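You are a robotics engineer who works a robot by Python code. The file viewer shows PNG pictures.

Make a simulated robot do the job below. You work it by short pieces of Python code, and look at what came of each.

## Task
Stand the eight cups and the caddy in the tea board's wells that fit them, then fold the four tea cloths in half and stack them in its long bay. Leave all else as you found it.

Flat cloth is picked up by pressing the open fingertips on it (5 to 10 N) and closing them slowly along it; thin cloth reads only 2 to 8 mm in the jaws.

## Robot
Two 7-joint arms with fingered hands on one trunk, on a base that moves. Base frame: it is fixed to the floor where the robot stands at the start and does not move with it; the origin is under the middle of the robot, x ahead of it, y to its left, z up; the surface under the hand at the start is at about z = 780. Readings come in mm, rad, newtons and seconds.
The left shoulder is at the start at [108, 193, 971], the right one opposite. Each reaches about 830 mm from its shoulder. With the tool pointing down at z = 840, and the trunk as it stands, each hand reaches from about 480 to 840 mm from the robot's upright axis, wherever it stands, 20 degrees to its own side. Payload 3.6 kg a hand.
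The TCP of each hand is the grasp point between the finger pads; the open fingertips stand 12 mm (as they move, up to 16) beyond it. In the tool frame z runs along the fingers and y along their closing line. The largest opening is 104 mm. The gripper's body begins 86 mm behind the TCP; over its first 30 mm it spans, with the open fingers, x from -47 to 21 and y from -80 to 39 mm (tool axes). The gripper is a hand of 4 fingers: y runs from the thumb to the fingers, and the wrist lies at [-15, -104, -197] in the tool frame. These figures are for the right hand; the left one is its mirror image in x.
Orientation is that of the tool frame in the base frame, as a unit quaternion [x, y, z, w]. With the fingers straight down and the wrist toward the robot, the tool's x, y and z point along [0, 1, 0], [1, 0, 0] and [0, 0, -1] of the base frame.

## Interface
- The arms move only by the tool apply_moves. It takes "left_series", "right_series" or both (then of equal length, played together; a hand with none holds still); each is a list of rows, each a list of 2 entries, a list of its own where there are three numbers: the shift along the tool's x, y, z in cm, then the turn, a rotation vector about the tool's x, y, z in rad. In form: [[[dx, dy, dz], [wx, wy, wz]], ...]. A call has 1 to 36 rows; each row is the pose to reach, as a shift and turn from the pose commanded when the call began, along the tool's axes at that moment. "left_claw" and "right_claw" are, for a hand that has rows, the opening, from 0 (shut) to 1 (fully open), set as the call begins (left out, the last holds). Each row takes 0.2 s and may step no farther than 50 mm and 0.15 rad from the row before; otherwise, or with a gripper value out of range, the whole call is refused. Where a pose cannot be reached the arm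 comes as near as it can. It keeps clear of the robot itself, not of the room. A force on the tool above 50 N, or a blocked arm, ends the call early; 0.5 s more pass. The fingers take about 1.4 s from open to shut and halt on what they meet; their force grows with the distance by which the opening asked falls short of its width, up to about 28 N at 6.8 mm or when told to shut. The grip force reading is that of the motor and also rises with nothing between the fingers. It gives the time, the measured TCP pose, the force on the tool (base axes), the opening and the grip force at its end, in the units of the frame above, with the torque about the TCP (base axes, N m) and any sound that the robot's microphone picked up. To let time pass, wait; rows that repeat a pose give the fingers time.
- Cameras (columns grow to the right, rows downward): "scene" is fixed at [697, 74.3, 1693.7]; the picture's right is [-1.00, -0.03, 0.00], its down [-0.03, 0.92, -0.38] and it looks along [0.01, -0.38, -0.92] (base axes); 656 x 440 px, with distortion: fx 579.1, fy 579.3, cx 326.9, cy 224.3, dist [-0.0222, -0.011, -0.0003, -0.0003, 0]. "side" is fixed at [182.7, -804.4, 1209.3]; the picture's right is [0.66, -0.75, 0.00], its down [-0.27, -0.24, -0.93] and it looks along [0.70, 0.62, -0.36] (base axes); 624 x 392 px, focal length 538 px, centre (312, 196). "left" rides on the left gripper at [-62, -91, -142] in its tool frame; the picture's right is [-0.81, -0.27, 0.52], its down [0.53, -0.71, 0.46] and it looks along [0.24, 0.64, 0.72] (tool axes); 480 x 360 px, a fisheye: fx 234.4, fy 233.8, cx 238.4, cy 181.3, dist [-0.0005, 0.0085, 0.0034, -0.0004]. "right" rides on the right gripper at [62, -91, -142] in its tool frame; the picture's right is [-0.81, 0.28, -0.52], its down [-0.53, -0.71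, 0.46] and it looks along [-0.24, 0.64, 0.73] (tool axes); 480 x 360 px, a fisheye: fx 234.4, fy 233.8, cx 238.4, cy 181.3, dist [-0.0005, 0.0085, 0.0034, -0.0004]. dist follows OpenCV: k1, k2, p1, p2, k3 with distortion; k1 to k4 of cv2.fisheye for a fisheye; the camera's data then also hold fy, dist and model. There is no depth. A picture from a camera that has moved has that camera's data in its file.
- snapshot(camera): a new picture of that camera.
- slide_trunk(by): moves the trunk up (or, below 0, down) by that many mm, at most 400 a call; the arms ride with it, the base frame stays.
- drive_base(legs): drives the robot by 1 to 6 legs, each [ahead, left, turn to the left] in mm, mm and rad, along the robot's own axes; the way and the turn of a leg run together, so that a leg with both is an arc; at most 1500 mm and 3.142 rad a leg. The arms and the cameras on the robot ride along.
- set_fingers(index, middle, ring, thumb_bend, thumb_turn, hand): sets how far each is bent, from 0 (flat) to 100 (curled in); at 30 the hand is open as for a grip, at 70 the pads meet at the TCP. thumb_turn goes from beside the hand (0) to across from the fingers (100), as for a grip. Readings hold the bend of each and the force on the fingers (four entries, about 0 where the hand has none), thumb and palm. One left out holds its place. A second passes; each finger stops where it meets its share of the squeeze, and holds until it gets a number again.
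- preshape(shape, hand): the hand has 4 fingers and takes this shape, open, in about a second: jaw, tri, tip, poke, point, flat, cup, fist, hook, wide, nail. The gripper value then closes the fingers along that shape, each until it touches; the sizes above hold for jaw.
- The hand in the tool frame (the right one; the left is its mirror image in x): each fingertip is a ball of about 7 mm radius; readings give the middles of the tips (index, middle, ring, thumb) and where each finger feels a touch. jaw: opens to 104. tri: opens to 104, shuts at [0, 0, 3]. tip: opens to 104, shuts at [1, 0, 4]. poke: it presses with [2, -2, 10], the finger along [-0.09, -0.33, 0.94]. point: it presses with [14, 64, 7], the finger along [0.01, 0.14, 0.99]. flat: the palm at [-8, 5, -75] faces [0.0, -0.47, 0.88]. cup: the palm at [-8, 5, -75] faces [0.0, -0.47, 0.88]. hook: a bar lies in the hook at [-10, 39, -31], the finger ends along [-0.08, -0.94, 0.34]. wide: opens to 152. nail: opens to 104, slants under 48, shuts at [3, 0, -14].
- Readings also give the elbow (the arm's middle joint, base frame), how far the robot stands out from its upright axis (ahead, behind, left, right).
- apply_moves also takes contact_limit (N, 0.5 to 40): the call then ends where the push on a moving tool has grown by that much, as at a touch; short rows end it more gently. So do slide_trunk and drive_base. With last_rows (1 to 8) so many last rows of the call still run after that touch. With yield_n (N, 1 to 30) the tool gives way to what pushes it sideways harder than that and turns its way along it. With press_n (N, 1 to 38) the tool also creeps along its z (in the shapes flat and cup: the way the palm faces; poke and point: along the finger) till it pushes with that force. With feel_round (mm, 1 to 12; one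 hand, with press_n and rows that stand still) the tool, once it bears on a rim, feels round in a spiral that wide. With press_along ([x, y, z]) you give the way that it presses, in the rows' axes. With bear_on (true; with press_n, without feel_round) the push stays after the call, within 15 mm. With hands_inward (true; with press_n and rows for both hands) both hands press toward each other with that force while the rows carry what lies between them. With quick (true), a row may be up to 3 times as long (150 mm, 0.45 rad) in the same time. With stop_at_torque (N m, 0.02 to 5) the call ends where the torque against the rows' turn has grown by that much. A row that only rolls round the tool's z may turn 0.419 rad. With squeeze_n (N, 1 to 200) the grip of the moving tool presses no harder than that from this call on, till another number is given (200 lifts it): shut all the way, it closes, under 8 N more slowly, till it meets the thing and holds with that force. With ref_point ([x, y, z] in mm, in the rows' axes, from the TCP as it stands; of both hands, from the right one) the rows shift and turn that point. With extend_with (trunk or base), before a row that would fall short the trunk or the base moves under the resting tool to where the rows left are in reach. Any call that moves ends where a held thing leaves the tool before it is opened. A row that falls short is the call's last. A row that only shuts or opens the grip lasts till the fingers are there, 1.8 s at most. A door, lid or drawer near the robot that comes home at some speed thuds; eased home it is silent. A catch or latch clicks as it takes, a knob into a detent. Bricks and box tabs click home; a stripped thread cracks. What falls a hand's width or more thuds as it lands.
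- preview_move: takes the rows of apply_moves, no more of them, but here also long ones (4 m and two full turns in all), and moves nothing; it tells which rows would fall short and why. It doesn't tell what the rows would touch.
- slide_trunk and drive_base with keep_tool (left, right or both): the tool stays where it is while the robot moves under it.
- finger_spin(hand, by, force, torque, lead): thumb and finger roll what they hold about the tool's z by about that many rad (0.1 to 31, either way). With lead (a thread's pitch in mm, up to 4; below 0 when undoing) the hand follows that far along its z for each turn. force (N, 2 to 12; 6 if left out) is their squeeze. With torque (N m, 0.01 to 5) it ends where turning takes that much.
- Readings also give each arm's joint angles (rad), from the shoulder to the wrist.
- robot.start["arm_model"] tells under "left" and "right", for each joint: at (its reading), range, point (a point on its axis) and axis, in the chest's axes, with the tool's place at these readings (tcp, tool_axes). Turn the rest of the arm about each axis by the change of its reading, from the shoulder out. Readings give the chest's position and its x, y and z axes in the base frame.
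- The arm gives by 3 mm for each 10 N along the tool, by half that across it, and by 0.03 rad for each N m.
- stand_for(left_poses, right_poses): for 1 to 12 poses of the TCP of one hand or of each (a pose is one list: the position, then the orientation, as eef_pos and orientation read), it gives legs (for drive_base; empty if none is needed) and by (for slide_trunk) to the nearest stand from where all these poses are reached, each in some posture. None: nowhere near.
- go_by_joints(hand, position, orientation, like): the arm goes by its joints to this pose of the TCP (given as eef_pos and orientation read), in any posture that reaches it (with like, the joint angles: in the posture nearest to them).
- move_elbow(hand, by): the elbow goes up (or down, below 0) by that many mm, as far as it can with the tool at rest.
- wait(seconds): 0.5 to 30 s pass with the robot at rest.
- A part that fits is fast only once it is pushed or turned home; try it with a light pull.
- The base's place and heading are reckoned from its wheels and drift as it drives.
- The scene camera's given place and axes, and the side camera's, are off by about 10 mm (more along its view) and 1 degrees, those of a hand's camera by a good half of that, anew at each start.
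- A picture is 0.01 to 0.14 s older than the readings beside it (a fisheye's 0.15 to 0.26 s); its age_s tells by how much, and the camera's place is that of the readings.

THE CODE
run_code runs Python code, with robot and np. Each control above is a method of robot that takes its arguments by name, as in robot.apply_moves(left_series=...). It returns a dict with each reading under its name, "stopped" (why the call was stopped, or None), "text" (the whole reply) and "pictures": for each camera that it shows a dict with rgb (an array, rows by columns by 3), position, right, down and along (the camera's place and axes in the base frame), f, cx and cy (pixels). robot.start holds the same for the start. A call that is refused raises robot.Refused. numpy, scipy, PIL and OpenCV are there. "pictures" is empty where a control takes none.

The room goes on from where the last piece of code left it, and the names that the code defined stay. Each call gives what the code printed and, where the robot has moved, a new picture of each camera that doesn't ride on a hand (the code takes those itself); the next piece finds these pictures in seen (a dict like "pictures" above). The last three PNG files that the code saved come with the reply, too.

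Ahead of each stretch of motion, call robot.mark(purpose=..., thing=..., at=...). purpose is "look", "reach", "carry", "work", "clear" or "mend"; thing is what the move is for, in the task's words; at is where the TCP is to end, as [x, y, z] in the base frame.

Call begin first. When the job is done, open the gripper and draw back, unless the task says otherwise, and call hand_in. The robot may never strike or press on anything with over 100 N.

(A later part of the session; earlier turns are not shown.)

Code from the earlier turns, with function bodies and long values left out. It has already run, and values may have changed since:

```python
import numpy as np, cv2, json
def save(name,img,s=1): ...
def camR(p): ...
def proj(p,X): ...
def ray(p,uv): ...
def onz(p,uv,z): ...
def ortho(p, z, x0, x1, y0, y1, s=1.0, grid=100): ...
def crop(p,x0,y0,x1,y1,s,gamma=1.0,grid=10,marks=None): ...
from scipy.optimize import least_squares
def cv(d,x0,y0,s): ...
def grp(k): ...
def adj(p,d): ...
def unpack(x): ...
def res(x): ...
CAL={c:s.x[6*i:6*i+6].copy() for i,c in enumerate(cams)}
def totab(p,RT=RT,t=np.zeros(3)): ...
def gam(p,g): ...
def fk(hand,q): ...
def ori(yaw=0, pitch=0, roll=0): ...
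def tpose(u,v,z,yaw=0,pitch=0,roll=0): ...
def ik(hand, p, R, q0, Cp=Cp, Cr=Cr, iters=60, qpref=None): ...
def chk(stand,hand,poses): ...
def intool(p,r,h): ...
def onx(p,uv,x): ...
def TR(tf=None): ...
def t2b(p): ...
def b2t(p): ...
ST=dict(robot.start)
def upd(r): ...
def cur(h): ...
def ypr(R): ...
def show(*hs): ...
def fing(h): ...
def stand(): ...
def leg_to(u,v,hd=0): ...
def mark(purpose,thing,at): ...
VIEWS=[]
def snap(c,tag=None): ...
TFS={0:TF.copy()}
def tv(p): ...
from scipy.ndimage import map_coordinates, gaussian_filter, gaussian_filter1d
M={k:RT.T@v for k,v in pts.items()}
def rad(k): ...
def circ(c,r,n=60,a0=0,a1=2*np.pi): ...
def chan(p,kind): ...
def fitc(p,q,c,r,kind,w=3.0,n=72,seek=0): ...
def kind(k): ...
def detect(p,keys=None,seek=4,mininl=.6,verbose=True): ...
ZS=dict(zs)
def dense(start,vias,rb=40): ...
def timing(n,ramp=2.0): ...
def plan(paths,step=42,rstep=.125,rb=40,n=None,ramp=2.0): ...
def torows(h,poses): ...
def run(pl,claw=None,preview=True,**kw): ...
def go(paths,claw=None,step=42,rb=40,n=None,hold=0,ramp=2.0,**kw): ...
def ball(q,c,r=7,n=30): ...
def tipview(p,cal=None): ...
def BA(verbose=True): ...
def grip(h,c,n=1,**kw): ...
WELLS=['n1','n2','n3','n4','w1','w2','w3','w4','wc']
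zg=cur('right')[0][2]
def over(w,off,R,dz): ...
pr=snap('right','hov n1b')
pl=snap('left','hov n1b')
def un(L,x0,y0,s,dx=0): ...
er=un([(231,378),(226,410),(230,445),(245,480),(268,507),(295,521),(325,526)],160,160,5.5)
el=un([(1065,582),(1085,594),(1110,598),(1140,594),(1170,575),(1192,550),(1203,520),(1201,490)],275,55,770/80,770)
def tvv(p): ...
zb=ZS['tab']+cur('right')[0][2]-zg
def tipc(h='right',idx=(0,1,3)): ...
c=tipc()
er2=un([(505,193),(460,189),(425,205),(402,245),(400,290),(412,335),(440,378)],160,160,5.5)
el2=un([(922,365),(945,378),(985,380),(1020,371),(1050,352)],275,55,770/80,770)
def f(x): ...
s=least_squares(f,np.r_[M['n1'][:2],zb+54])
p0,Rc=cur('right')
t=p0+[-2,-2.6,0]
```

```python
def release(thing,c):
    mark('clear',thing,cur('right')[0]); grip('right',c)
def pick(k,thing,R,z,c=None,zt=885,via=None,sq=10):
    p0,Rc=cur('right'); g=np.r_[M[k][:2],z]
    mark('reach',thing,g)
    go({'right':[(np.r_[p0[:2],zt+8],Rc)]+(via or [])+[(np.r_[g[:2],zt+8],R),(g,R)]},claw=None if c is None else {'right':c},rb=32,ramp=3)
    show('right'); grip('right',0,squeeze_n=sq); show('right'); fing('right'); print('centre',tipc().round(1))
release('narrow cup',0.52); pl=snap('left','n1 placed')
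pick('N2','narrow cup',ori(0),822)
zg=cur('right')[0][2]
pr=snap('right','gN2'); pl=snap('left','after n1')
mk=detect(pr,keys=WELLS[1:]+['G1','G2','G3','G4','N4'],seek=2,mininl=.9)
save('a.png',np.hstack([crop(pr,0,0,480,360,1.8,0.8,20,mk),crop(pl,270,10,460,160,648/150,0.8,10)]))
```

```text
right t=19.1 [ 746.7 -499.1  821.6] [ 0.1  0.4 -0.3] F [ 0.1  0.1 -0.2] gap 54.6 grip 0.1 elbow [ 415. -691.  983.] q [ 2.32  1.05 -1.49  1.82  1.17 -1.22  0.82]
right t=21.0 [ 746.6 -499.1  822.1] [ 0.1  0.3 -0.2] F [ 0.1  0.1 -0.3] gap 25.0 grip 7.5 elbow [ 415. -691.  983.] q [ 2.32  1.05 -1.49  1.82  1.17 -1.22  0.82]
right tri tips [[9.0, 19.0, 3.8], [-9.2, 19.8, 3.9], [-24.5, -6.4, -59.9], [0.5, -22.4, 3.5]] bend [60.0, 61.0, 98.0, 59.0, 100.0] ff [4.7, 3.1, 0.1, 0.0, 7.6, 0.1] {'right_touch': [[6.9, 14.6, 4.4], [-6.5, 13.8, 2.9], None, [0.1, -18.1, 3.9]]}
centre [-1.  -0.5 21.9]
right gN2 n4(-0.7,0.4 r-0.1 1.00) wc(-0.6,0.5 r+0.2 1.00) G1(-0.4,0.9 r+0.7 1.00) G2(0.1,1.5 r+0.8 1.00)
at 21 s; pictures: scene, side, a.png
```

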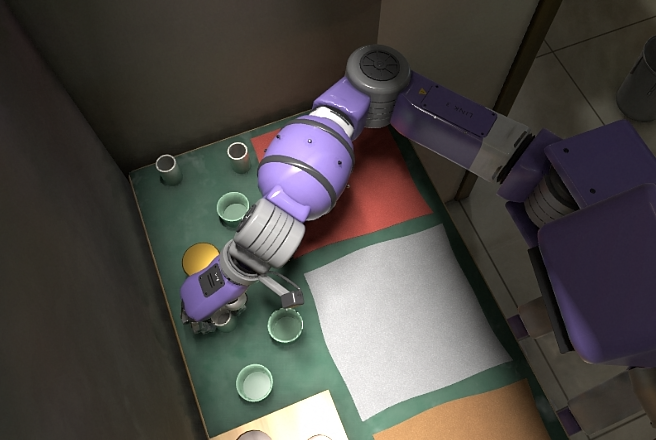

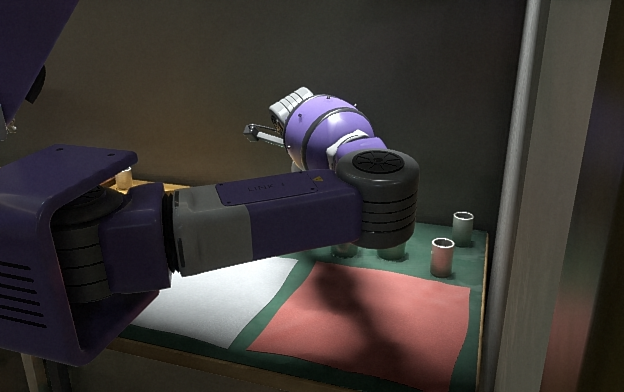

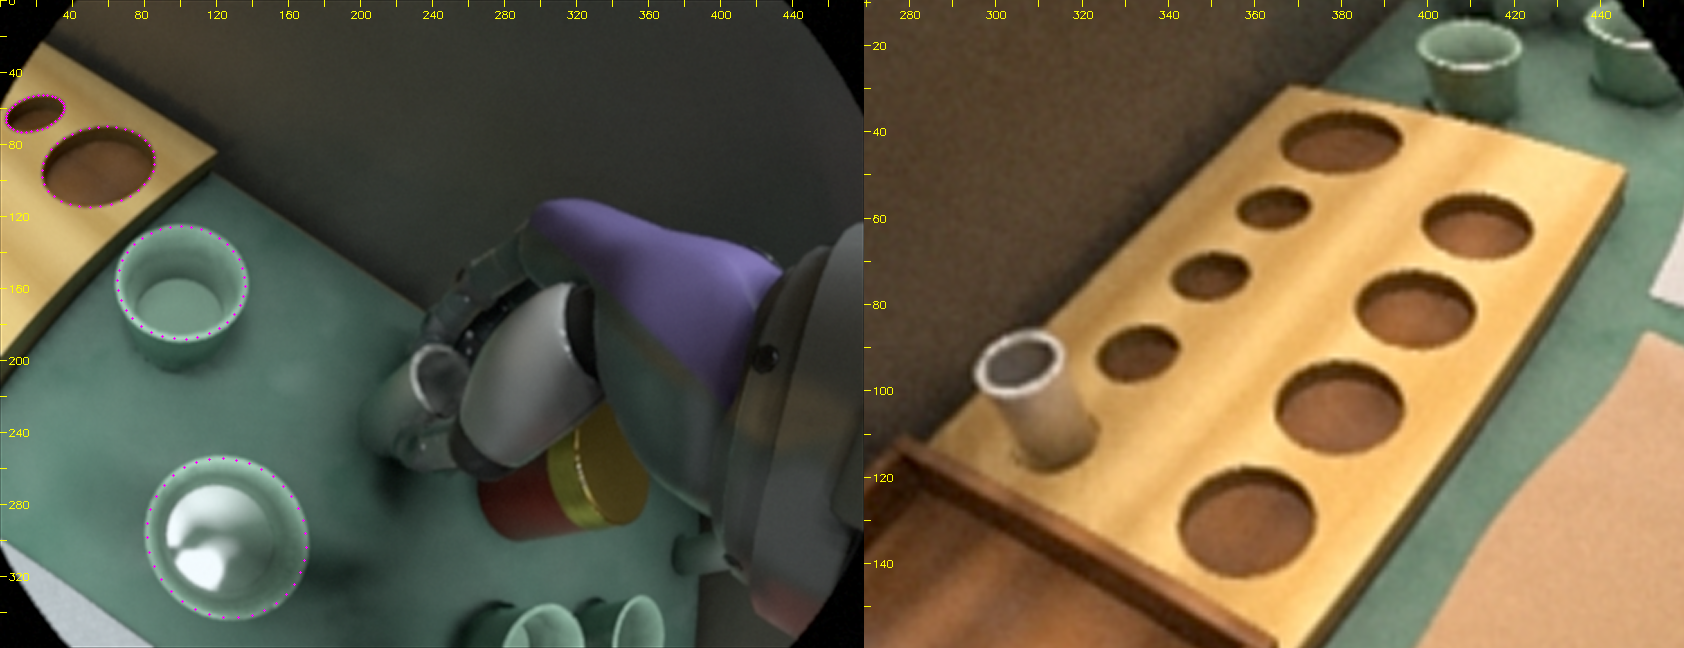

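```python
def arc_edges(p,c,r,sign,span=65,w=4.5,n=25,chan_='lum'):
    q=tvv(p); d=q['position'][:2]-c[:2]; a=np.arctan2(d[1],d[0])+np.radians(np.linspace(-span,span,n)); D=np.c_[np.cos(a),np.sin(a),0*a]
    s=np.arange(-w,w+.01,.1); X=c+D[:,None]*(r+s)[None,:,None]; U=proj(q,X); g=map_coordinates(chan(p,chan_),[U[...,1],U[...,0]],order=3,mode='nearest')
    dg=gaussian_filter1d(g,4,axis=1,order=1,mode='nearest')*sign*10; j=dg.argmax(1); v=dg.max(1)
    ok=(j>2)&(j<len(s)-3)&(v>max(2,.35*np.median(v)))
    return X[np.arange(n),j][ok][:,:2],U[np.arange(n),j][ok]
def foot(w,rf,views,verbose=True):
    p0,Rc=cur('right'); zb=ZS['tab']+p0[2]-zg; out=[]; mks=[]
    for p in views:
        Xw,Uw=arc_edges(p,M[w],rad(w),+1,w=3)
        cw=least_squares(lambda x:np.r_[np.linalg.norm(Xw-x,axis=1)-rad(w),(x-M[w][:2])*.3],M[w][:2],loss='soft_l1',f_scale=.3).x
        c=np.r_[cw,zb]
        for it in range(2):
            Xf,Uf=arc_edges(p,c,rf,-1,w=4.5 if it==0 else 2.5,span=60)
            s=least_squares(lambda x:np.r_[np.linalg.norm(Xf-x,axis=1)-rf,(x-cw)*.05],c[:2],loss='soft_l1',f_scale=.3); c=np.r_[s.x,zb]
        out.append(c[:2]-cw); mks.append([Uw,Uf])
        if verbose: print(p['cam'],'well',(cw-M[w][:2]).round(1),len(Xw),'foot-well',(c[:2]-cw).round(1),len(Xf),np.median(np.abs(s.fun)).round(2))
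    return out,mks
def hover(w,thing,R,rf,corr=(-1.5,1),lift=55,via=None,dz=6,idx=(0,1,3),Rup=None,off=None):
    global pr,pl,EST
    p0,Rc=cur('right'); off=(tipc(idx=idx)[:2]+corr) if off is None else off; t=over(w,off,R,dz)
    mark('carry',thing,t)
    go({'right':[(p0+[0,0,lift],Rc if Rup is None else Rup)]+(via or [])+[(t+[0,0,lift-22],R),(t,R)]},rb=30,ramp=3,hold=1); show('right'); fing('right')
    pr=snap('right','hov '+w); pl=snap('left','hov '+w)
    EST,mks=foot(w,rf,[pr,pl]); p0,Rc=cur('right')
    print('tips say',((p0+Rc@np.r_[tipc(idx=idx)[:2]+corr,0])[:2]-M[w][:2]).round(1))
    u=proj(tv(pl),M[w])
    save('a.png',np.hstack([crop(pr,160,160,300,300,5.5,0.8,10,mks[0]),crop(pl,u[0]-40,u[1]-50,u[0]+40,u[1]+30,770/80+1e-6,0.8,10,mks[1])[:770]]))
hover('n2','narrow cup',ori(20),16.2)
```

```text
right t=24.1 [ 775.6 -119.   844.2] [19.7 -0.1  0. ] F [-0.1  0.1 -0.5] gap 25.0 grip 10.1 elbow [ 547. -422. 1009.] q [ 2.37  0.05 -1.5   1.23  1.16 -1.25  0.89]
right tri tips [[9.0, 19.0, 3.8], [-9.4, 17.0, 4.2], [-24.8, -4.4, -65.9], [0.5, -22.4, 3.5]] bend [60.0, 62.0, 100.0, 59.0, 100.0] ff [5.9, 4.5, 0.0, 0.0, 9.6, 0.0] {'right_touch': [[7.7, 15.0, 4.4], [-7.4, 14.3, 2.7], None, [-0.1, -18.5, 3.0]]}
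right well [-0.4 -0.2] 23 foot-well [1.6 0.3] 25 0.21
left well [ 1.4 -0.2] 25 foot-well [ 2.5 -0.7] 25 0.23
tips say [-0.7  2.8]
at 24 s; pictures: scene, side, a.png
```

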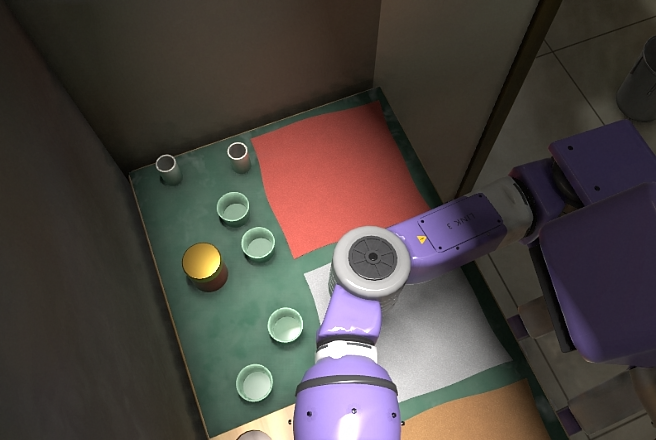

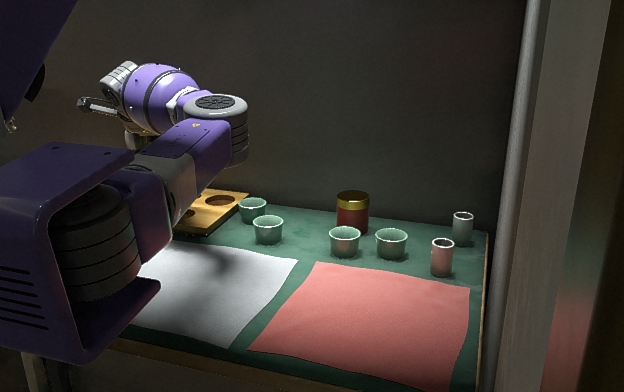

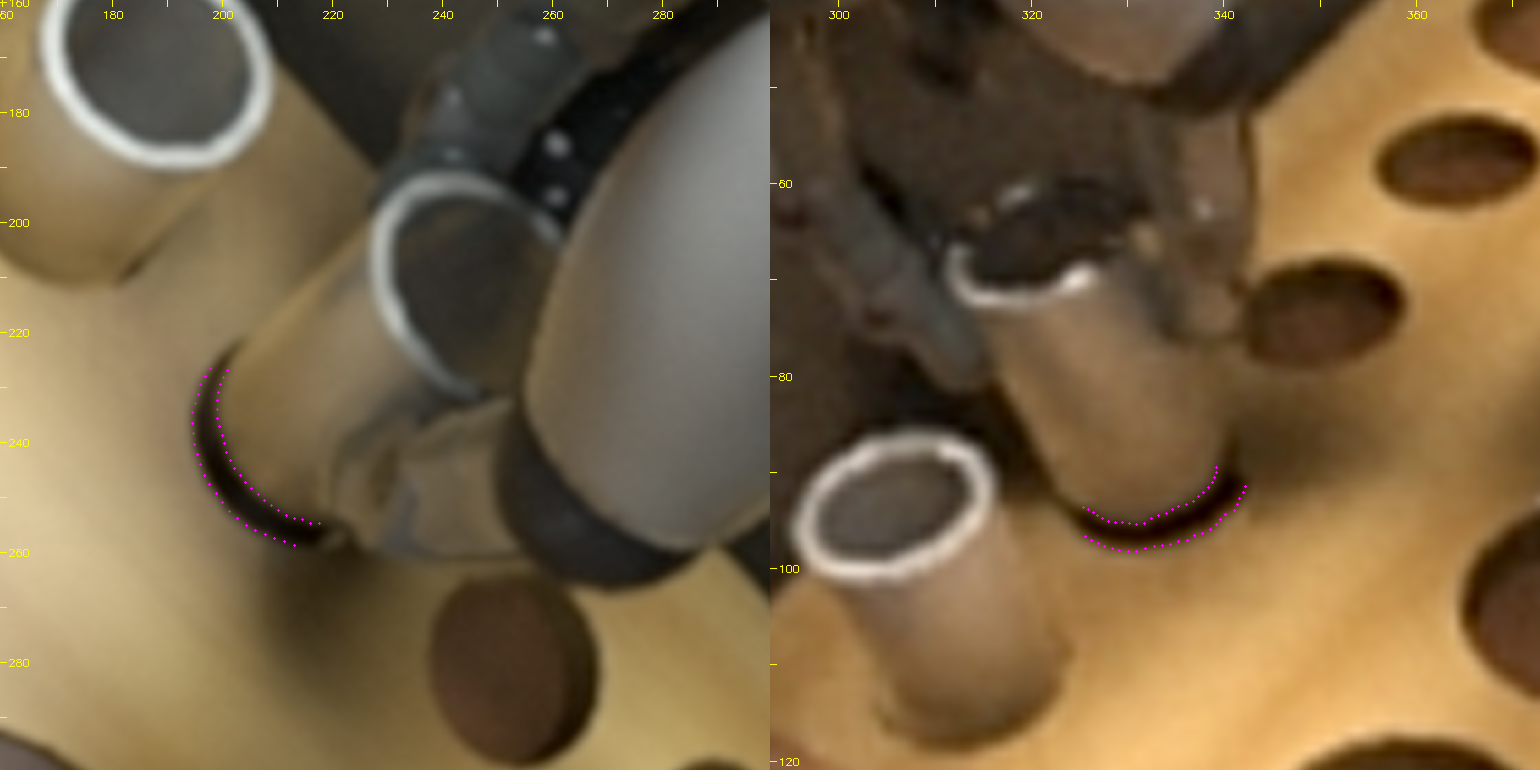

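```python
def lower(thing,e,lim=4):
    p0,Rc=cur('right'); t=p0-np.r_[e,0]; D=p0[2]-zg-7.6
    mark('carry',thing,t-[0,0,D])
    ds=[1.5]+list(np.arange(6,D+7,4.5))
    run({'right':[(t+[0,0,-d],Rc) for d in ds]},contact_limit=lim); show('right'); fing('right')
    h=cur('right')[0][2]-zg; print('foot over table %.1f'%h); return h
h=lower('narrow cup',[1.1,0.5])
```

```text
STOPPED: stopped in row 5 (right hand): the force on the tool changed by as much as was asked; the commanded pose now lies on the row's line, as far along as the tool got
right t=25.9 [ 774.8 -120.4  829.6] [19.7 -0.  -0.1] F [ 0.2 -0.2  1.5] gap 25.1 grip 9.8 elbow [ 548. -425. 1001.] q [ 2.34  0.06 -1.52  1.25  1.13 -1.23  0.91]
right tri tips [[9.5, 17.4, 4.4], [-8.8, 18.4, 3.7], [-24.8, -4.4, -65.9], [-1.1, -23.4, 2.8]] bend [61.0, 62.0, 100.0, 58.0, 100.0] ff [6.0, 4.5, 0.1, 0.0, 9.8, 0.0] {'right_touch': [[5.6, 13.8, 4.3], [-6.6, 14.4, 3.4], None, [-0.9, -18.3, 3.3]]}
foot over table 7.5
at 26 s; pictures: scene, side
```

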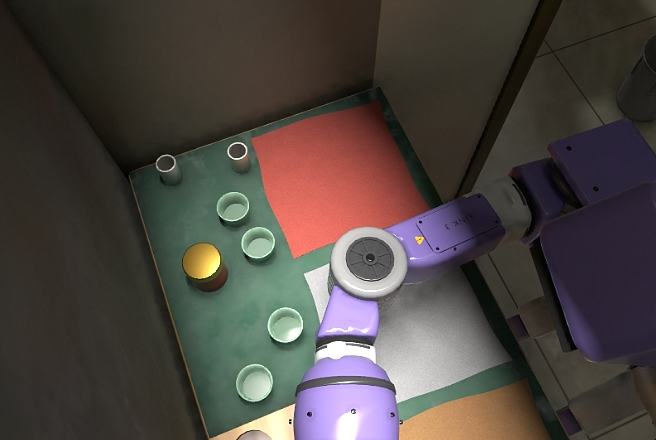

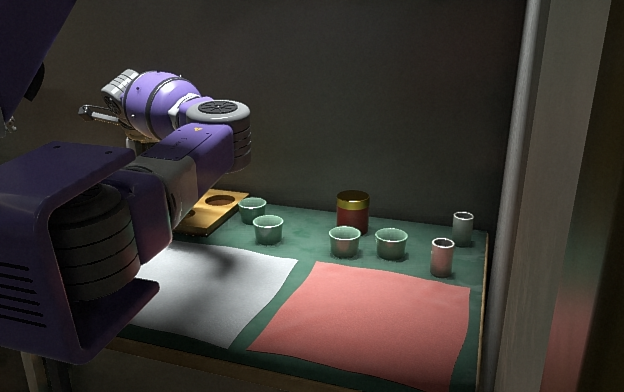

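```python
release('narrow cup',0.52)
pick('N4','narrow cup',ori(-24),822)
zg=cur('right')[0][2]
pr=snap('right','gN4'); mk=detect(pr,keys=['G1','G2','G3','G4'],seek=2,mininl=.9)
save('b.png',crop(pr,0,0,480,360,1.8,0.8,20,mk))
if 20<ST['right_finger_gap']<32:
    hover('n3','narrow cup',ori(17),16.2,corr=(-2,1.5),lift=60)
```

```text
right t=32.0 [ 634.3 -761.7  823.5] [-23.7  -0.1  -0.1] F [-0.  -0.1 -0.7] gap 54.4 grip 0.2 elbow [ 246. -746.  978.] q [ 2.22  1.62 -1.39  1.77  1.25 -1.17  0.61]
right t=33.5 [ 634.5 -761.7  823.6] [-23.7  -0.1  -0.1] F [ 0.1 -0.4 -0.4] gap 25.1 grip 7.0 elbow [ 246. -746.  978.] q [ 2.23  1.62 -1.39  1.77  1.25 -1.17  0.61]
right tri tips [[9.1, 17.7, 4.9], [-9.3, 19.2, 4.1], [-25.0, -7.1, -55.9], [0.2, -24.8, 2.6]] bend [61.0, 61.0, 95.0, 58.0, 100.0] ff [2.7, 1.3, 0.0, 0.0, 4.0, 0.0] {'right_touch': [[6.5, 13.6, 4.4], [-5.3, 13.8, 4.4], None, [-1.1, -18.9, 3.8]]}
centre [-1.8 -2.2 22.7]
right gN4 G4(-0.7,2.1 r+0.7 1.00)
right t=37.8 [ 777.1 -173.6  845.6] [17.   0.   0.1] F [ 0.2 -0.3 -0.2] gap 25.4 grip 9.8 elbow [ 546. -469.  992.] q [ 2.3   0.2  -1.41  1.38  1.08 -1.33  0.9 ]
right tri tips [[9.4, 18.3, 3.4], [-8.9, 18.3, 2.6], [-25.3, -4.6, -65.4], [0.0, -24.4, 3.1]] bend [62.0, 62.0, 100.0, 58.0, 100.0] ff [6.1, 4.3, 0.0, 0.1, 9.3, 0.0] {'right_touch': [[6.5, 12.5, 4.5], [-6.4, 13.6, 2.9], None, [0.1, -18.3, 3.3]]}
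right well [-0.4 -0.7] 22 foot-well [2.8 2.3] 24 0.11
left well [ 1.5 -0. ] 25 foot-well [ 5.1 -2.4] 25 0.08
tips say [1.3 2.2]
at 38 s; pictures: scene, side, b.png, a.png
```

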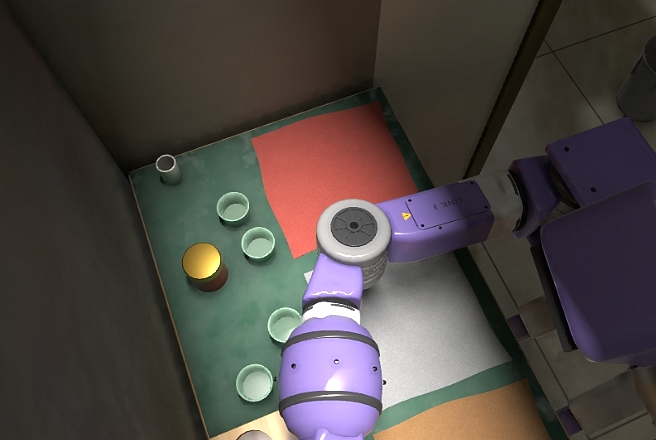

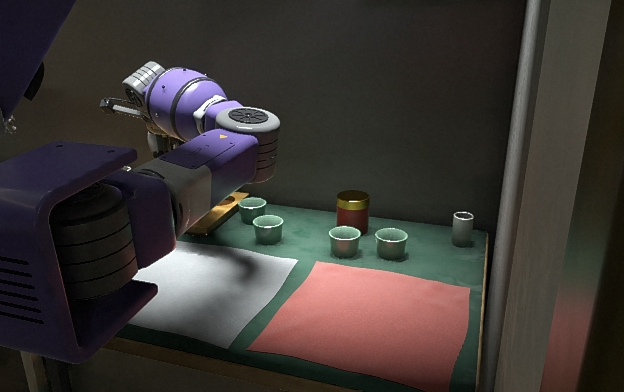

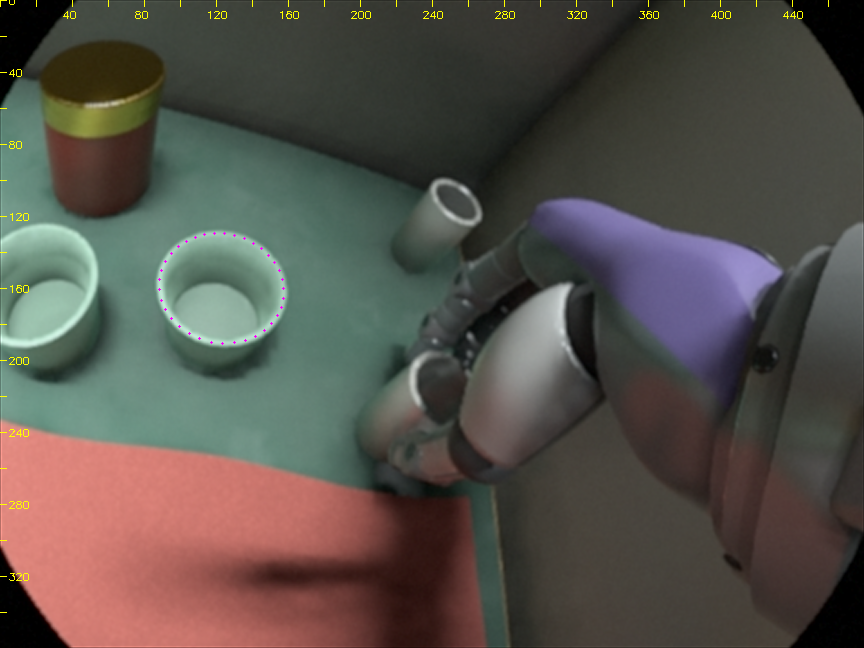

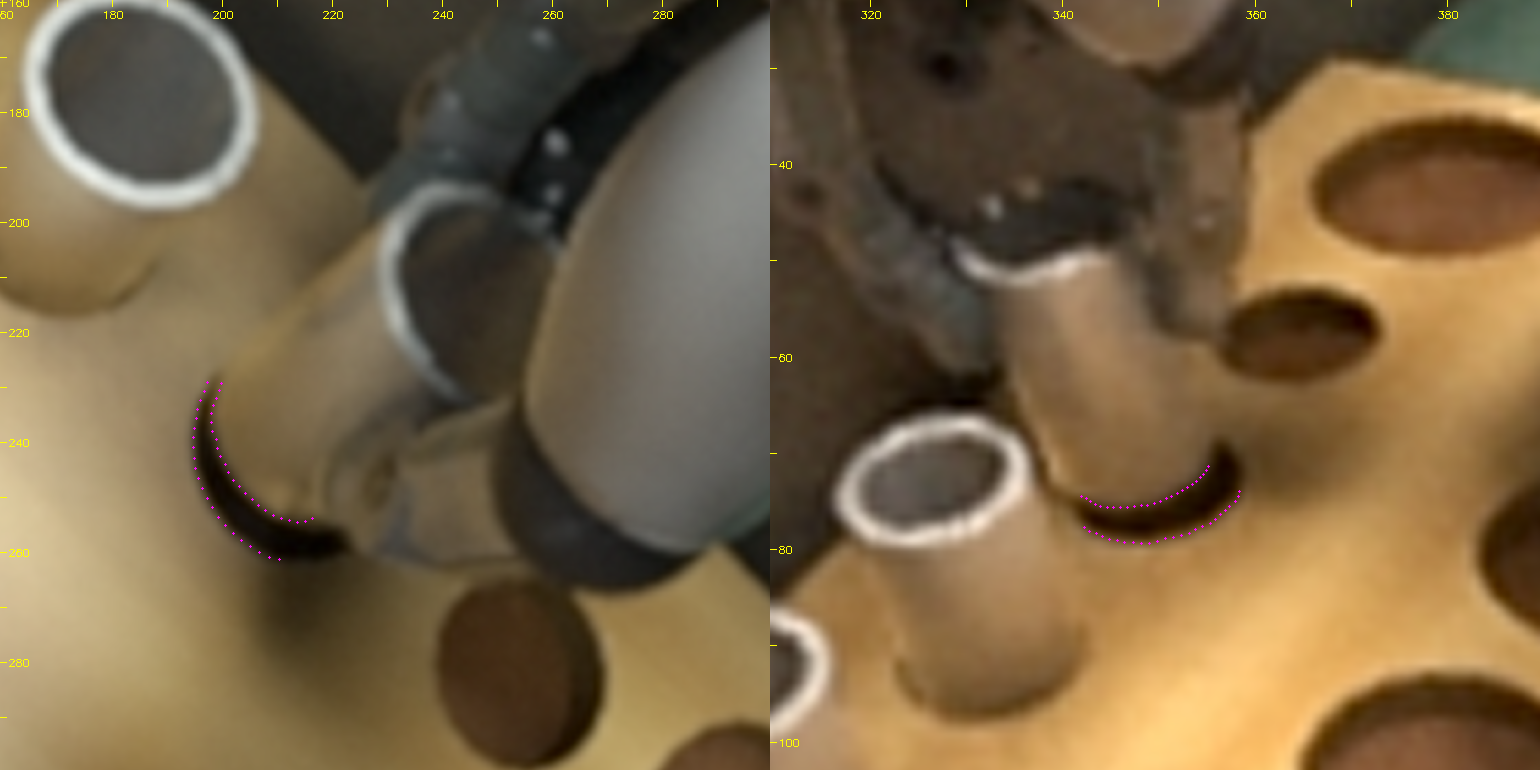

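```python
h=lower('narrow cup',[1.5,2.5])
```

```text
STOPPED: stopped in row 5 (right hand): the force on the tool changed by as much as was asked; the commanded pose now lies on the row's line, as far along as the tool got
right t=39.6 [ 774.9 -176.7  830.5] [17. -0. -0.] F [-0.1 -0.1  1. ] gap 25.8 grip 10.2 elbow [ 546. -474.  983.] q [ 2.27  0.22 -1.42  1.41  1.05 -1.32  0.92]
right tri tips [[9.4, 18.3, 3.4], [-8.9, 18.3, 2.6], [-25.3, -4.6, -65.4], [1.1, -23.6, 3.2]] bend [62.0, 62.0, 100.0, 58.0, 100.0] ff [6.9, 4.3, 0.1, 0.1, 10.2, 0.1] {'right_touch': [[6.3, 12.7, 4.3], [-6.2, 14.6, 2.1], None, [-0.3, -19.1, 3.5]]}
foot over table 6.9
at 40 s; pictures: scene, side
```

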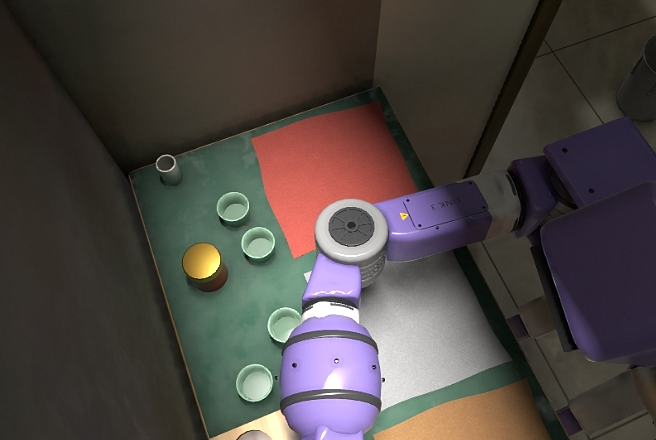

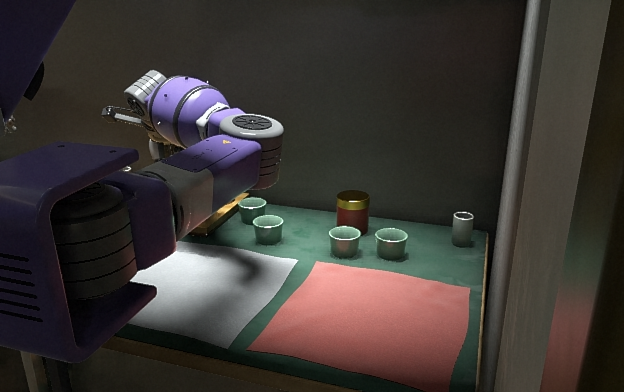

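```python
pg=[p for p in VIEWS if p['tag']=='gN4'][0]
mk=detect(pg,keys=['G3','G4','N3'],seek=3,mininl=.6)
BA()
L=[]
for p,uvs in [(VIEWS[0],[(15,15),(60,80),(127,177)]),(VIEWS[3],[(284,95),(378,0)]),(VIEWS[2],[(359.5,3),(364,22)])]:
    q=tvv(p); d=ray(q,uvs)[:,:2]; d/=np.linalg.norm(d,axis=1)[:,None]
    d=d.mean(0); n=np.array([-d[1],d[0]]); L.append((n,n@q['position'][:2]))
print('corner',np.linalg.lstsq(np.array([l[0] for l in L]),np.array([l[1] for l in L]),rcond=None)[0],'post',onz(tvv(VIEWS[0]),[(457,198)],0),M['T_fr'],M['T_nr'])
save('a.png',crop(pg,0,0,320,240,4,0.6,10,mk+[proj(tvv(pg),circ(M['C'],29.5)),proj(tvv(pg),circ(np.r_[M['C'][:2],ZS['tab']],28)),proj(tvv(pg),circ(np.r_[M['G4'][:2],ZS['tab']],22))]))
```

```text
right gN4 G3(-1.1,2.4 r+0.8 0.67) G4(-0.7,2.1 r+0.7 1.00) N3(-0.1,1.2 r+0.1 1.00)
rms 0.39 {'tab': 778.8, 'board': 797.1, 'N': 832.6, 'G': 815.4, 'C': 848.2} 1.3 TF [1.  1.4] 23.58
  scene [-13.   -2.4   9. ] [ 1.21 -0.45  0.6 ] sd [3.7 3.4 1.6]
  side [-5.2  0.5  8.1] [-0.01 -0.34  0.07] sd [2.3 2.  1.8]
  left [-0.5 -2.6 12.5] [ 0.18 -0.13 -0.06] sd [0.7 0.7 1.1]
  right [0.7 4.3 4. ] [-0.25  0.29  0.19] sd [0.5 0.5 1.2]
  {'n1': [776.7, -65.9], 'n2': [776.2, -122.0], 'n3': [775.7, -178.1], 'n4': [775.3, -234.1], 'w1': [686.4, -70.1], 'w2': [685.8, -134.3], 'w3': [685.2, -198.4], 'w4': [684.7, -262.5], 'wc': [772.6, -299.3], 'N1': [655.2, -390.4], 'N2': [746.6, -499.7], 'N3': [752.8, -785.6], 'N4': [632.4, -761.4], 'G1': [736.3, -388.7], 'G2': [663.4, -452.1], 'G3': [656.2, -596.0], 'G4': [673.1, -673.2], 'C': [747.9, -586.8]}
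  tips [[[-0.8, 0.5], [-0.5, 0.4], [1.5, -0.9]], [[-0.9, -0.2], [-0.3, 1.1], [1.4, 0.5]], [[0.3, -0.1], [-0.5, 0.6], [-0.9, -0.4]]]
  dv [('r', [-0.3, -0.1, -0.2], [-0.03, -0.07, -0.0]), ('r', [-0.2, 0.2, -0.1], [-0.01, 0.01, 0.0]), ('r', [-0.1, 0.2, 0.6], [0.01, -0.03, 0.0]), ('l', [0.3, 0.1, -0.3], [0.01, 0.05, 0.02]), ('r', [-0.3, -0.1, 0.1], [-0.02, 0.02, 0.03]), ('r', [0.1, -0.4, 0.1], [0.01, 0.01, 0.02])]
corner [ 835.38160052 -843.03211987] post [[ -11.25052251 -838.16324122    0.        ]] [ 823.76316662 -829.75085291  778.84790976] [ 332.91964265 -823.11194478  778.84790976]
at 40 s; pictures: a.png
```

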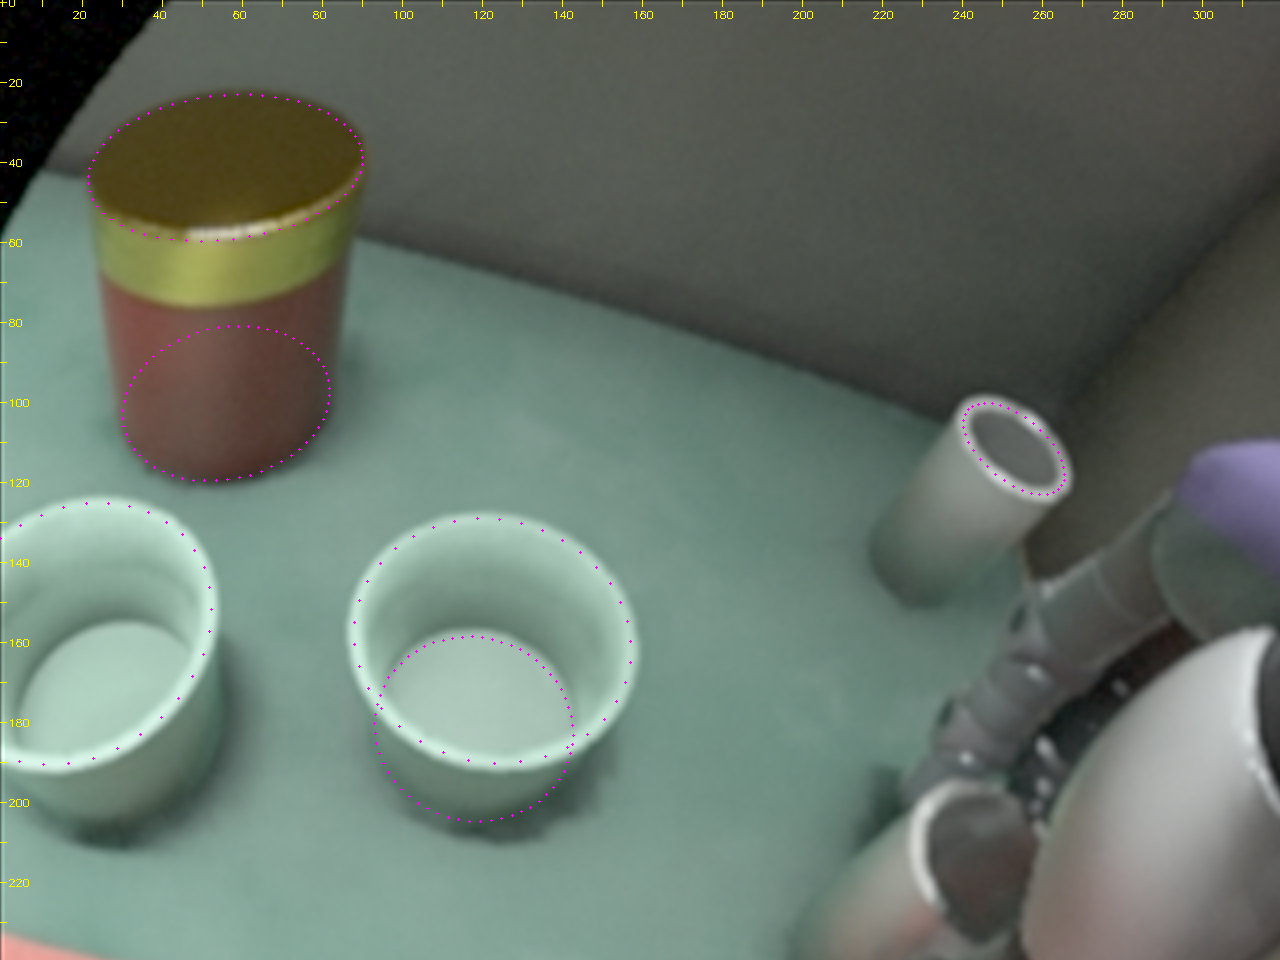

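```python
release('narrow cup',0.52)
pick('N3','narrow cup',ori(-22,0,8),822,zt=892)
zg=cur('right')[0][2]
pr=snap('right','gN3'); mk=detect(pr,keys=['G1','G2','G3','G4'],seek=2,mininl=.9)
save('b.png',crop(pr,0,0,480,360,1.8,0.7,20,mk))
```

```text
right t=45.5 [ 751.7 -785.1  822.7] [-22.1  -0.4   8.2] F [ 0.4  0.  -0.6] gap 54.4 grip 0.0 elbow [ 376. -714.  976.] q [ 2.22  1.19 -1.36  1.24  1.12 -1.2   0.41]
right t=47.4 [ 752.  -784.8  823.3] [-22.1  -0.4   8.2] F [ 0.1  0.1 -0.8] gap 25.9 grip 10.0 elbow [ 376. -714.  976.] q [ 2.22  1.19 -1.36  1.24  1.12 -1.2   0.41]
right tri tips [[8.8, 20.3, 4.5], [-7.8, 19.1, 3.4], [-25.6, -6.8, -60.1], [0.3, -23.1, 3.1]] bend [60.0, 61.0, 98.0, 59.0, 100.0] ff [5.2, 3.9, 0.0, 0.0, 8.9, 0.0] {'right_touch': [[7.4, 15.0, 4.1], [-7.4, 13.8, 4.3], None, [0.2, -17.2, 3.4]]}
centre [ 2.  -0.9 22.3]
right gN3
at 47 s; pictures: scene, side, b.png
```

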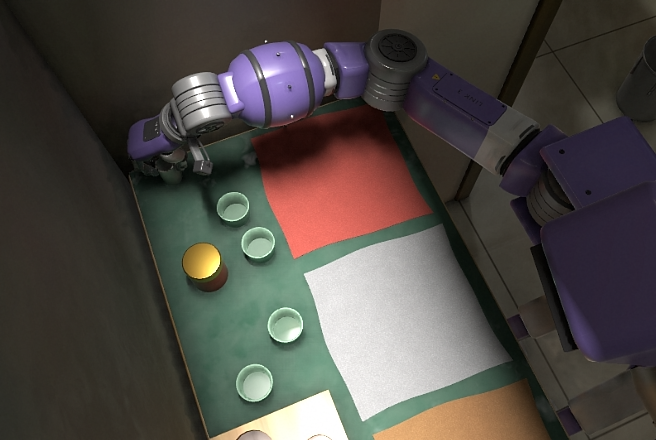

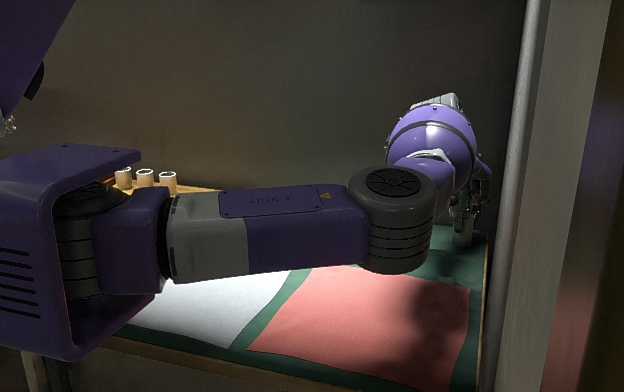

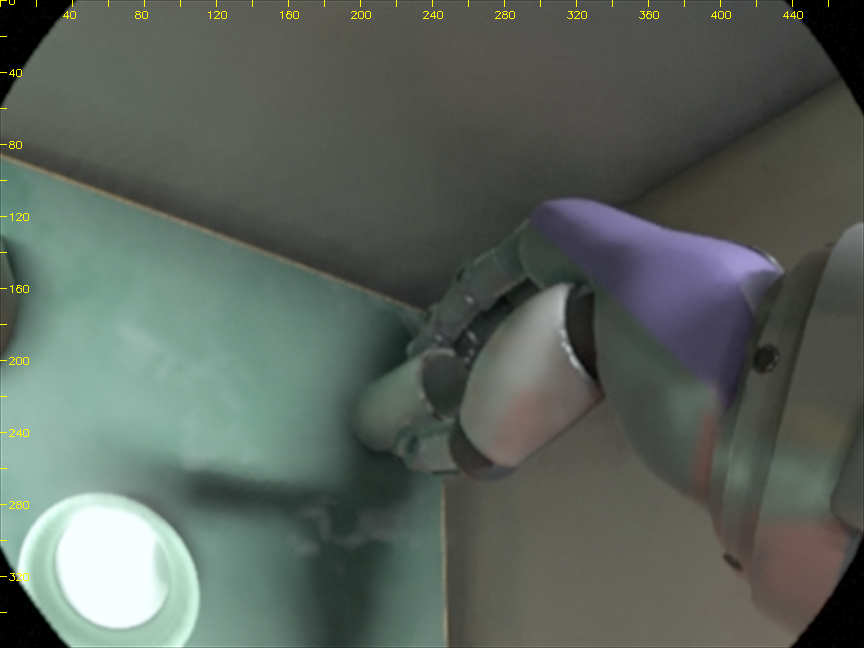

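```python
hover('n4','narrow cup',ori(14,0,8),16.2,off=np.array([-1.,0]),lift=70,via=[([752,-600,916],ori(-10,0,8),80)])
def rimfit(p,c,r,span=70,a0=None):
    q=tvv(p); d=q['position'][:2]-c[:2]; a=(np.arctan2(d[1],d[0]) if a0 is None else a0)+np.radians(np.linspace(-span,span,31)); D=np.c_[np.cos(a),np.sin(a),0*a]; c=c.copy()
    for w in (6,3,2):
        s=np.arange(-w,w+.01,.1); X=c+D[:,None]*(r+s)[None,:,None]; U=proj(q,X); g=map_coordinates(chan(p,'lum'),[U[...,1],U[...,0]],order=3,mode='nearest')
        dg=-gaussian_filter1d(g,8,axis=1,order=2,mode='nearest'); j=dg.argmax(1); v=dg.max(1); ok=(j>2)&(j<len(s)-3)&(v>.4*np.median(v))
        Xe=X[np.arange(31),j][ok][:,:2]; c[:2]=least_squares(lambda x:np.linalg.norm(Xe-x,axis=1)-r,c[:2],loss='soft_l1',f_scale=.3).x
    return c,U[np.arange(31),j][ok]
for p in [v for v in VIEWS if v['cam']=='right' and v['tag'] in('hov n2','hov n3','hov n4')]:
    w=p['tag'][-2:]; c,U=rimfit(p,np.r_[M[w][:2],ZS['board']+4.5+54],15.7,60,np.radians(125)); print(w,'rim-well',(c-M[w])[:2].round(1))
```

```text
right t=51.5 [ 774.4 -233.1  846.5] [14.   0.   8.1] F [ 0.1  0.2 -0.5] gap 25.9 grip 10.3 elbow [ 541. -501.  994.] q [ 2.3   0.3  -1.42  1.51  1.   -1.46  0.9 ]
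right tri tips [[9.0, 19.2, 4.8], [-8.9, 17.3, 4.4], [-25.3, -4.5, -66.7], [-1.3, -22.5, 2.6]] bend [61.0, 62.0, 100.0, 59.0, 100.0] ff [4.8, 5.3, 0.0, 0.0, 9.9, 0.1] {'right_touch': [[7.1, 15.5, 3.3], [-7.7, 13.2, 2.6], None, [-0.4, -16.8, 3.3]]}
right well [-0.7 -0.3] 25 foot-well [ 2.3 -1.2] 25 0.19
left well [ 1.3 -0.3] 25 foot-well [ 3.2 -3.7] 25 0.27
tips say [-1.3  1.6]
n2 rim-well [2.8 3.6]
n3 rim-well [5.3 3.3]
n4 rim-well [2.3 0.1]
at 52 s; pictures: scene, side, a.png
```

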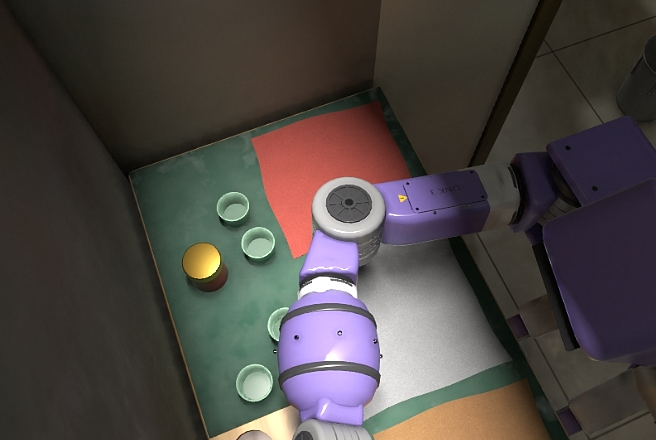

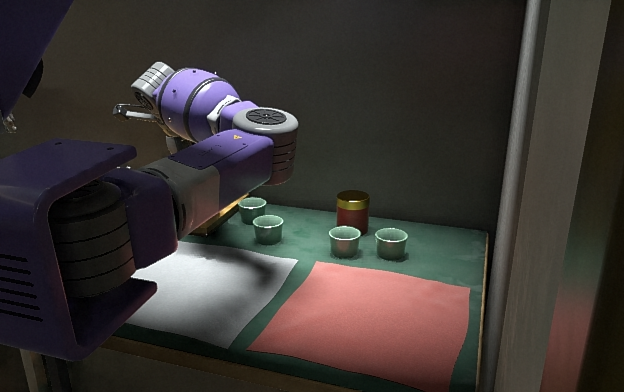

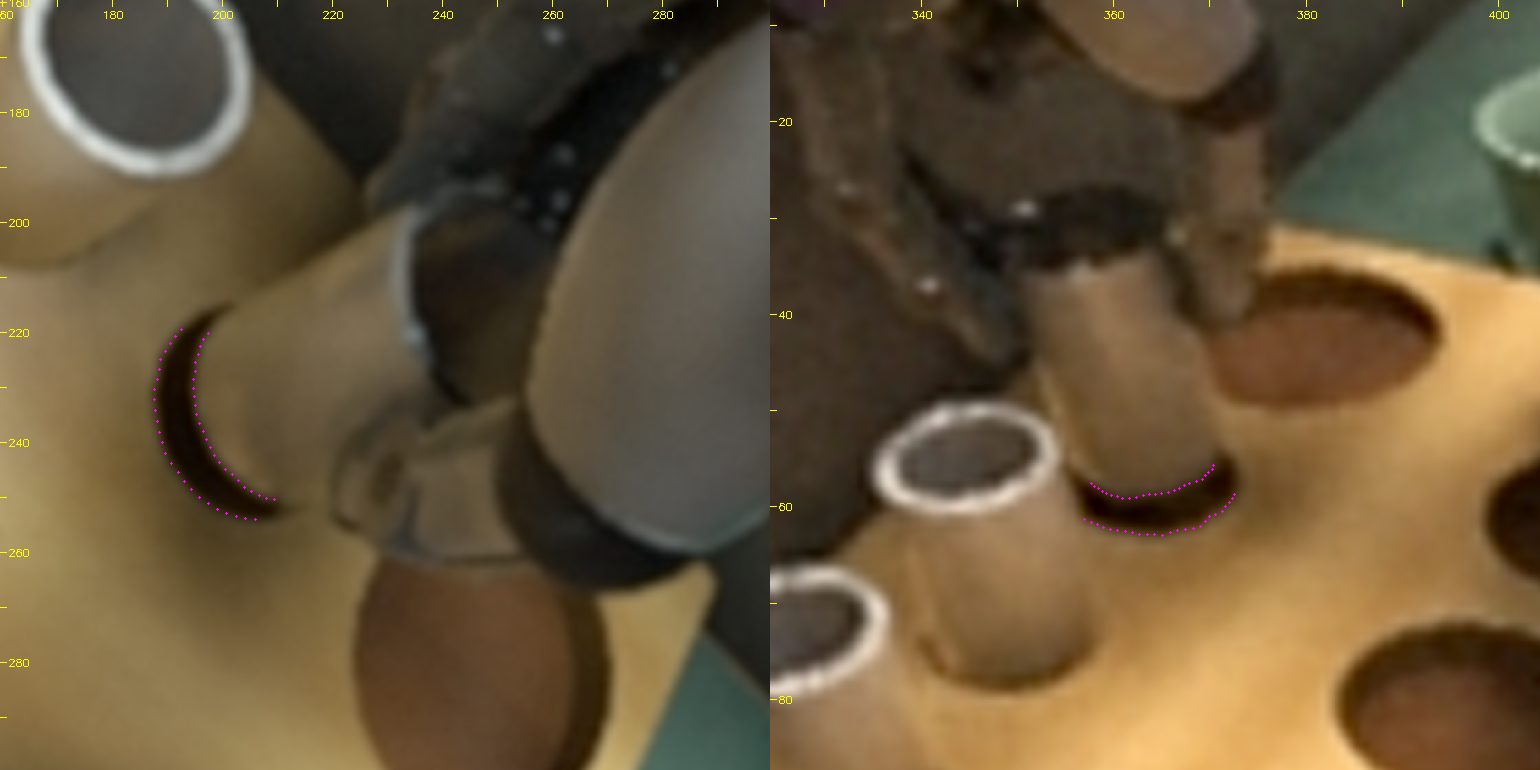

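```python
h=lower('narrow cup',[1.2,-0.6])
```

```text
STOPPED: stopped in row 5 (right hand): the force on the tool changed by as much as was asked; the commanded pose now lies on the row's line, as far along as the tool got
right t=53.3 [ 773.8 -233.3  830.2] [13.9  0.1  8. ] F [ 0.2 -0.1  0.9] gap 26.6 grip 10.1 elbow [ 541. -502.  985.] q [ 2.26  0.3  -1.42  1.52  0.97 -1.44  0.92]
right tri tips [[9.0, 19.2, 4.8], [-8.9, 17.3, 4.4], [-25.3, -4.5, -66.7], [-1.3, -22.5, 2.6]] bend [61.0, 62.0, 100.0, 58.0, 100.0] ff [5.0, 5.5, 0.0, 0.0, 10.0, 0.1] {'right_touch': [[5.1, 14.9, 4.5], [-7.3, 12.6, 2.6], None, [-0.6, -18.6, 3.6]]}
foot over table 6.9
at 53 s; pictures: scene, side
```

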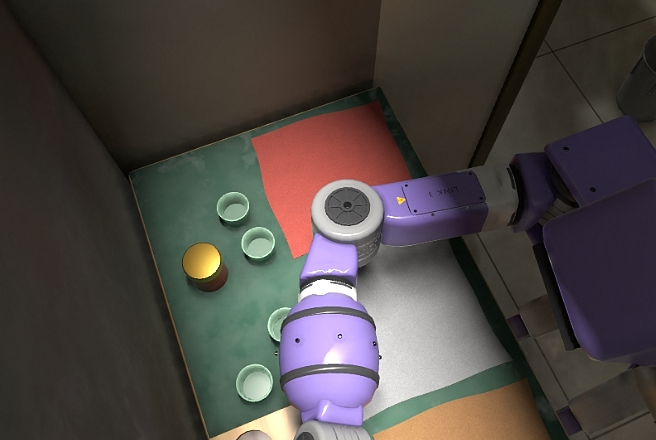

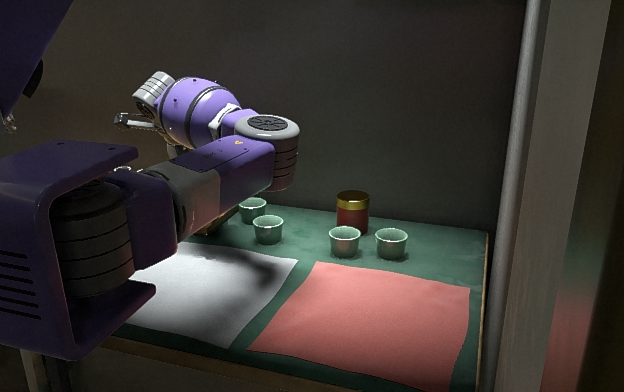

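```python
release('narrow cup',0.52)
p0,Rc=cur('right'); g=np.r_[M['G1'][:2],807]
mark('reach','wide cup',g)
go({'right':[(p0+[0,0,58],Rc),(np.r_[g[0]+4,g[1]+25,878],ori(6))]},rb=32,ramp=2)
go({'right':[(np.r_[g[:2],850],ori(5)),(g,ori(5))]},claw={'right':0.73},rb=20,step=26); show('right')
grip('right',0,squeeze_n=10); show('right'); fing('right'); print(tipc().round(1))
zg=cur('right')[0][2]
pr=snap('right','gG1'); mk=detect(pr,keys=['w1','w2','w3','w4','wc','G2','G3','G4'],seek=2,mininl=.9)
save('b.png',crop(pr,0,0,480,360,2.2,0.8,20,mk))
```

```text
right t=58.2 [ 736.7 -388.8  806.9] [5.1 0.1 0.4] F [-0.1  0.2 -0.3] gap 75.8 grip 0.1 elbow [ 466. -644.  956.] q [ 2.13  0.82 -1.33  1.89  1.   -1.37  0.97]
right t=59.9 [ 736.7 -388.8  807.1] [5.1 0.1 0.4] F [-0.   0.2 -0.4] gap 45.6 grip 9.7 elbow [ 466. -644.  956.] q [ 2.13  0.82 -1.33  1.89  1.   -1.37  0.97]
right tri tips [[9.3, 28.3, 4.4], [-8.3, 27.9, 3.3], [-24.2, -7.2, -57.1], [-0.3, -33.1, 2.6]] bend [54.0, 54.0, 96.0, 51.0, 100.0] ff [3.1, 3.2, 0.1, 0.0, 6.2, 0.0] {'right_touch': [[7.3, 22.3, 2.6], [-7.5, 23.0, 3.0], None, [0.3, -26.3, 2.6]]}
[ 1.2 -1.9 31.3]
right gG1 w4(0.3,0.4 r+0.1 1.00) wc(0.3,0.3 r+0.2 1.00)
at 60 s; pictures: scene, side, b.png
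```

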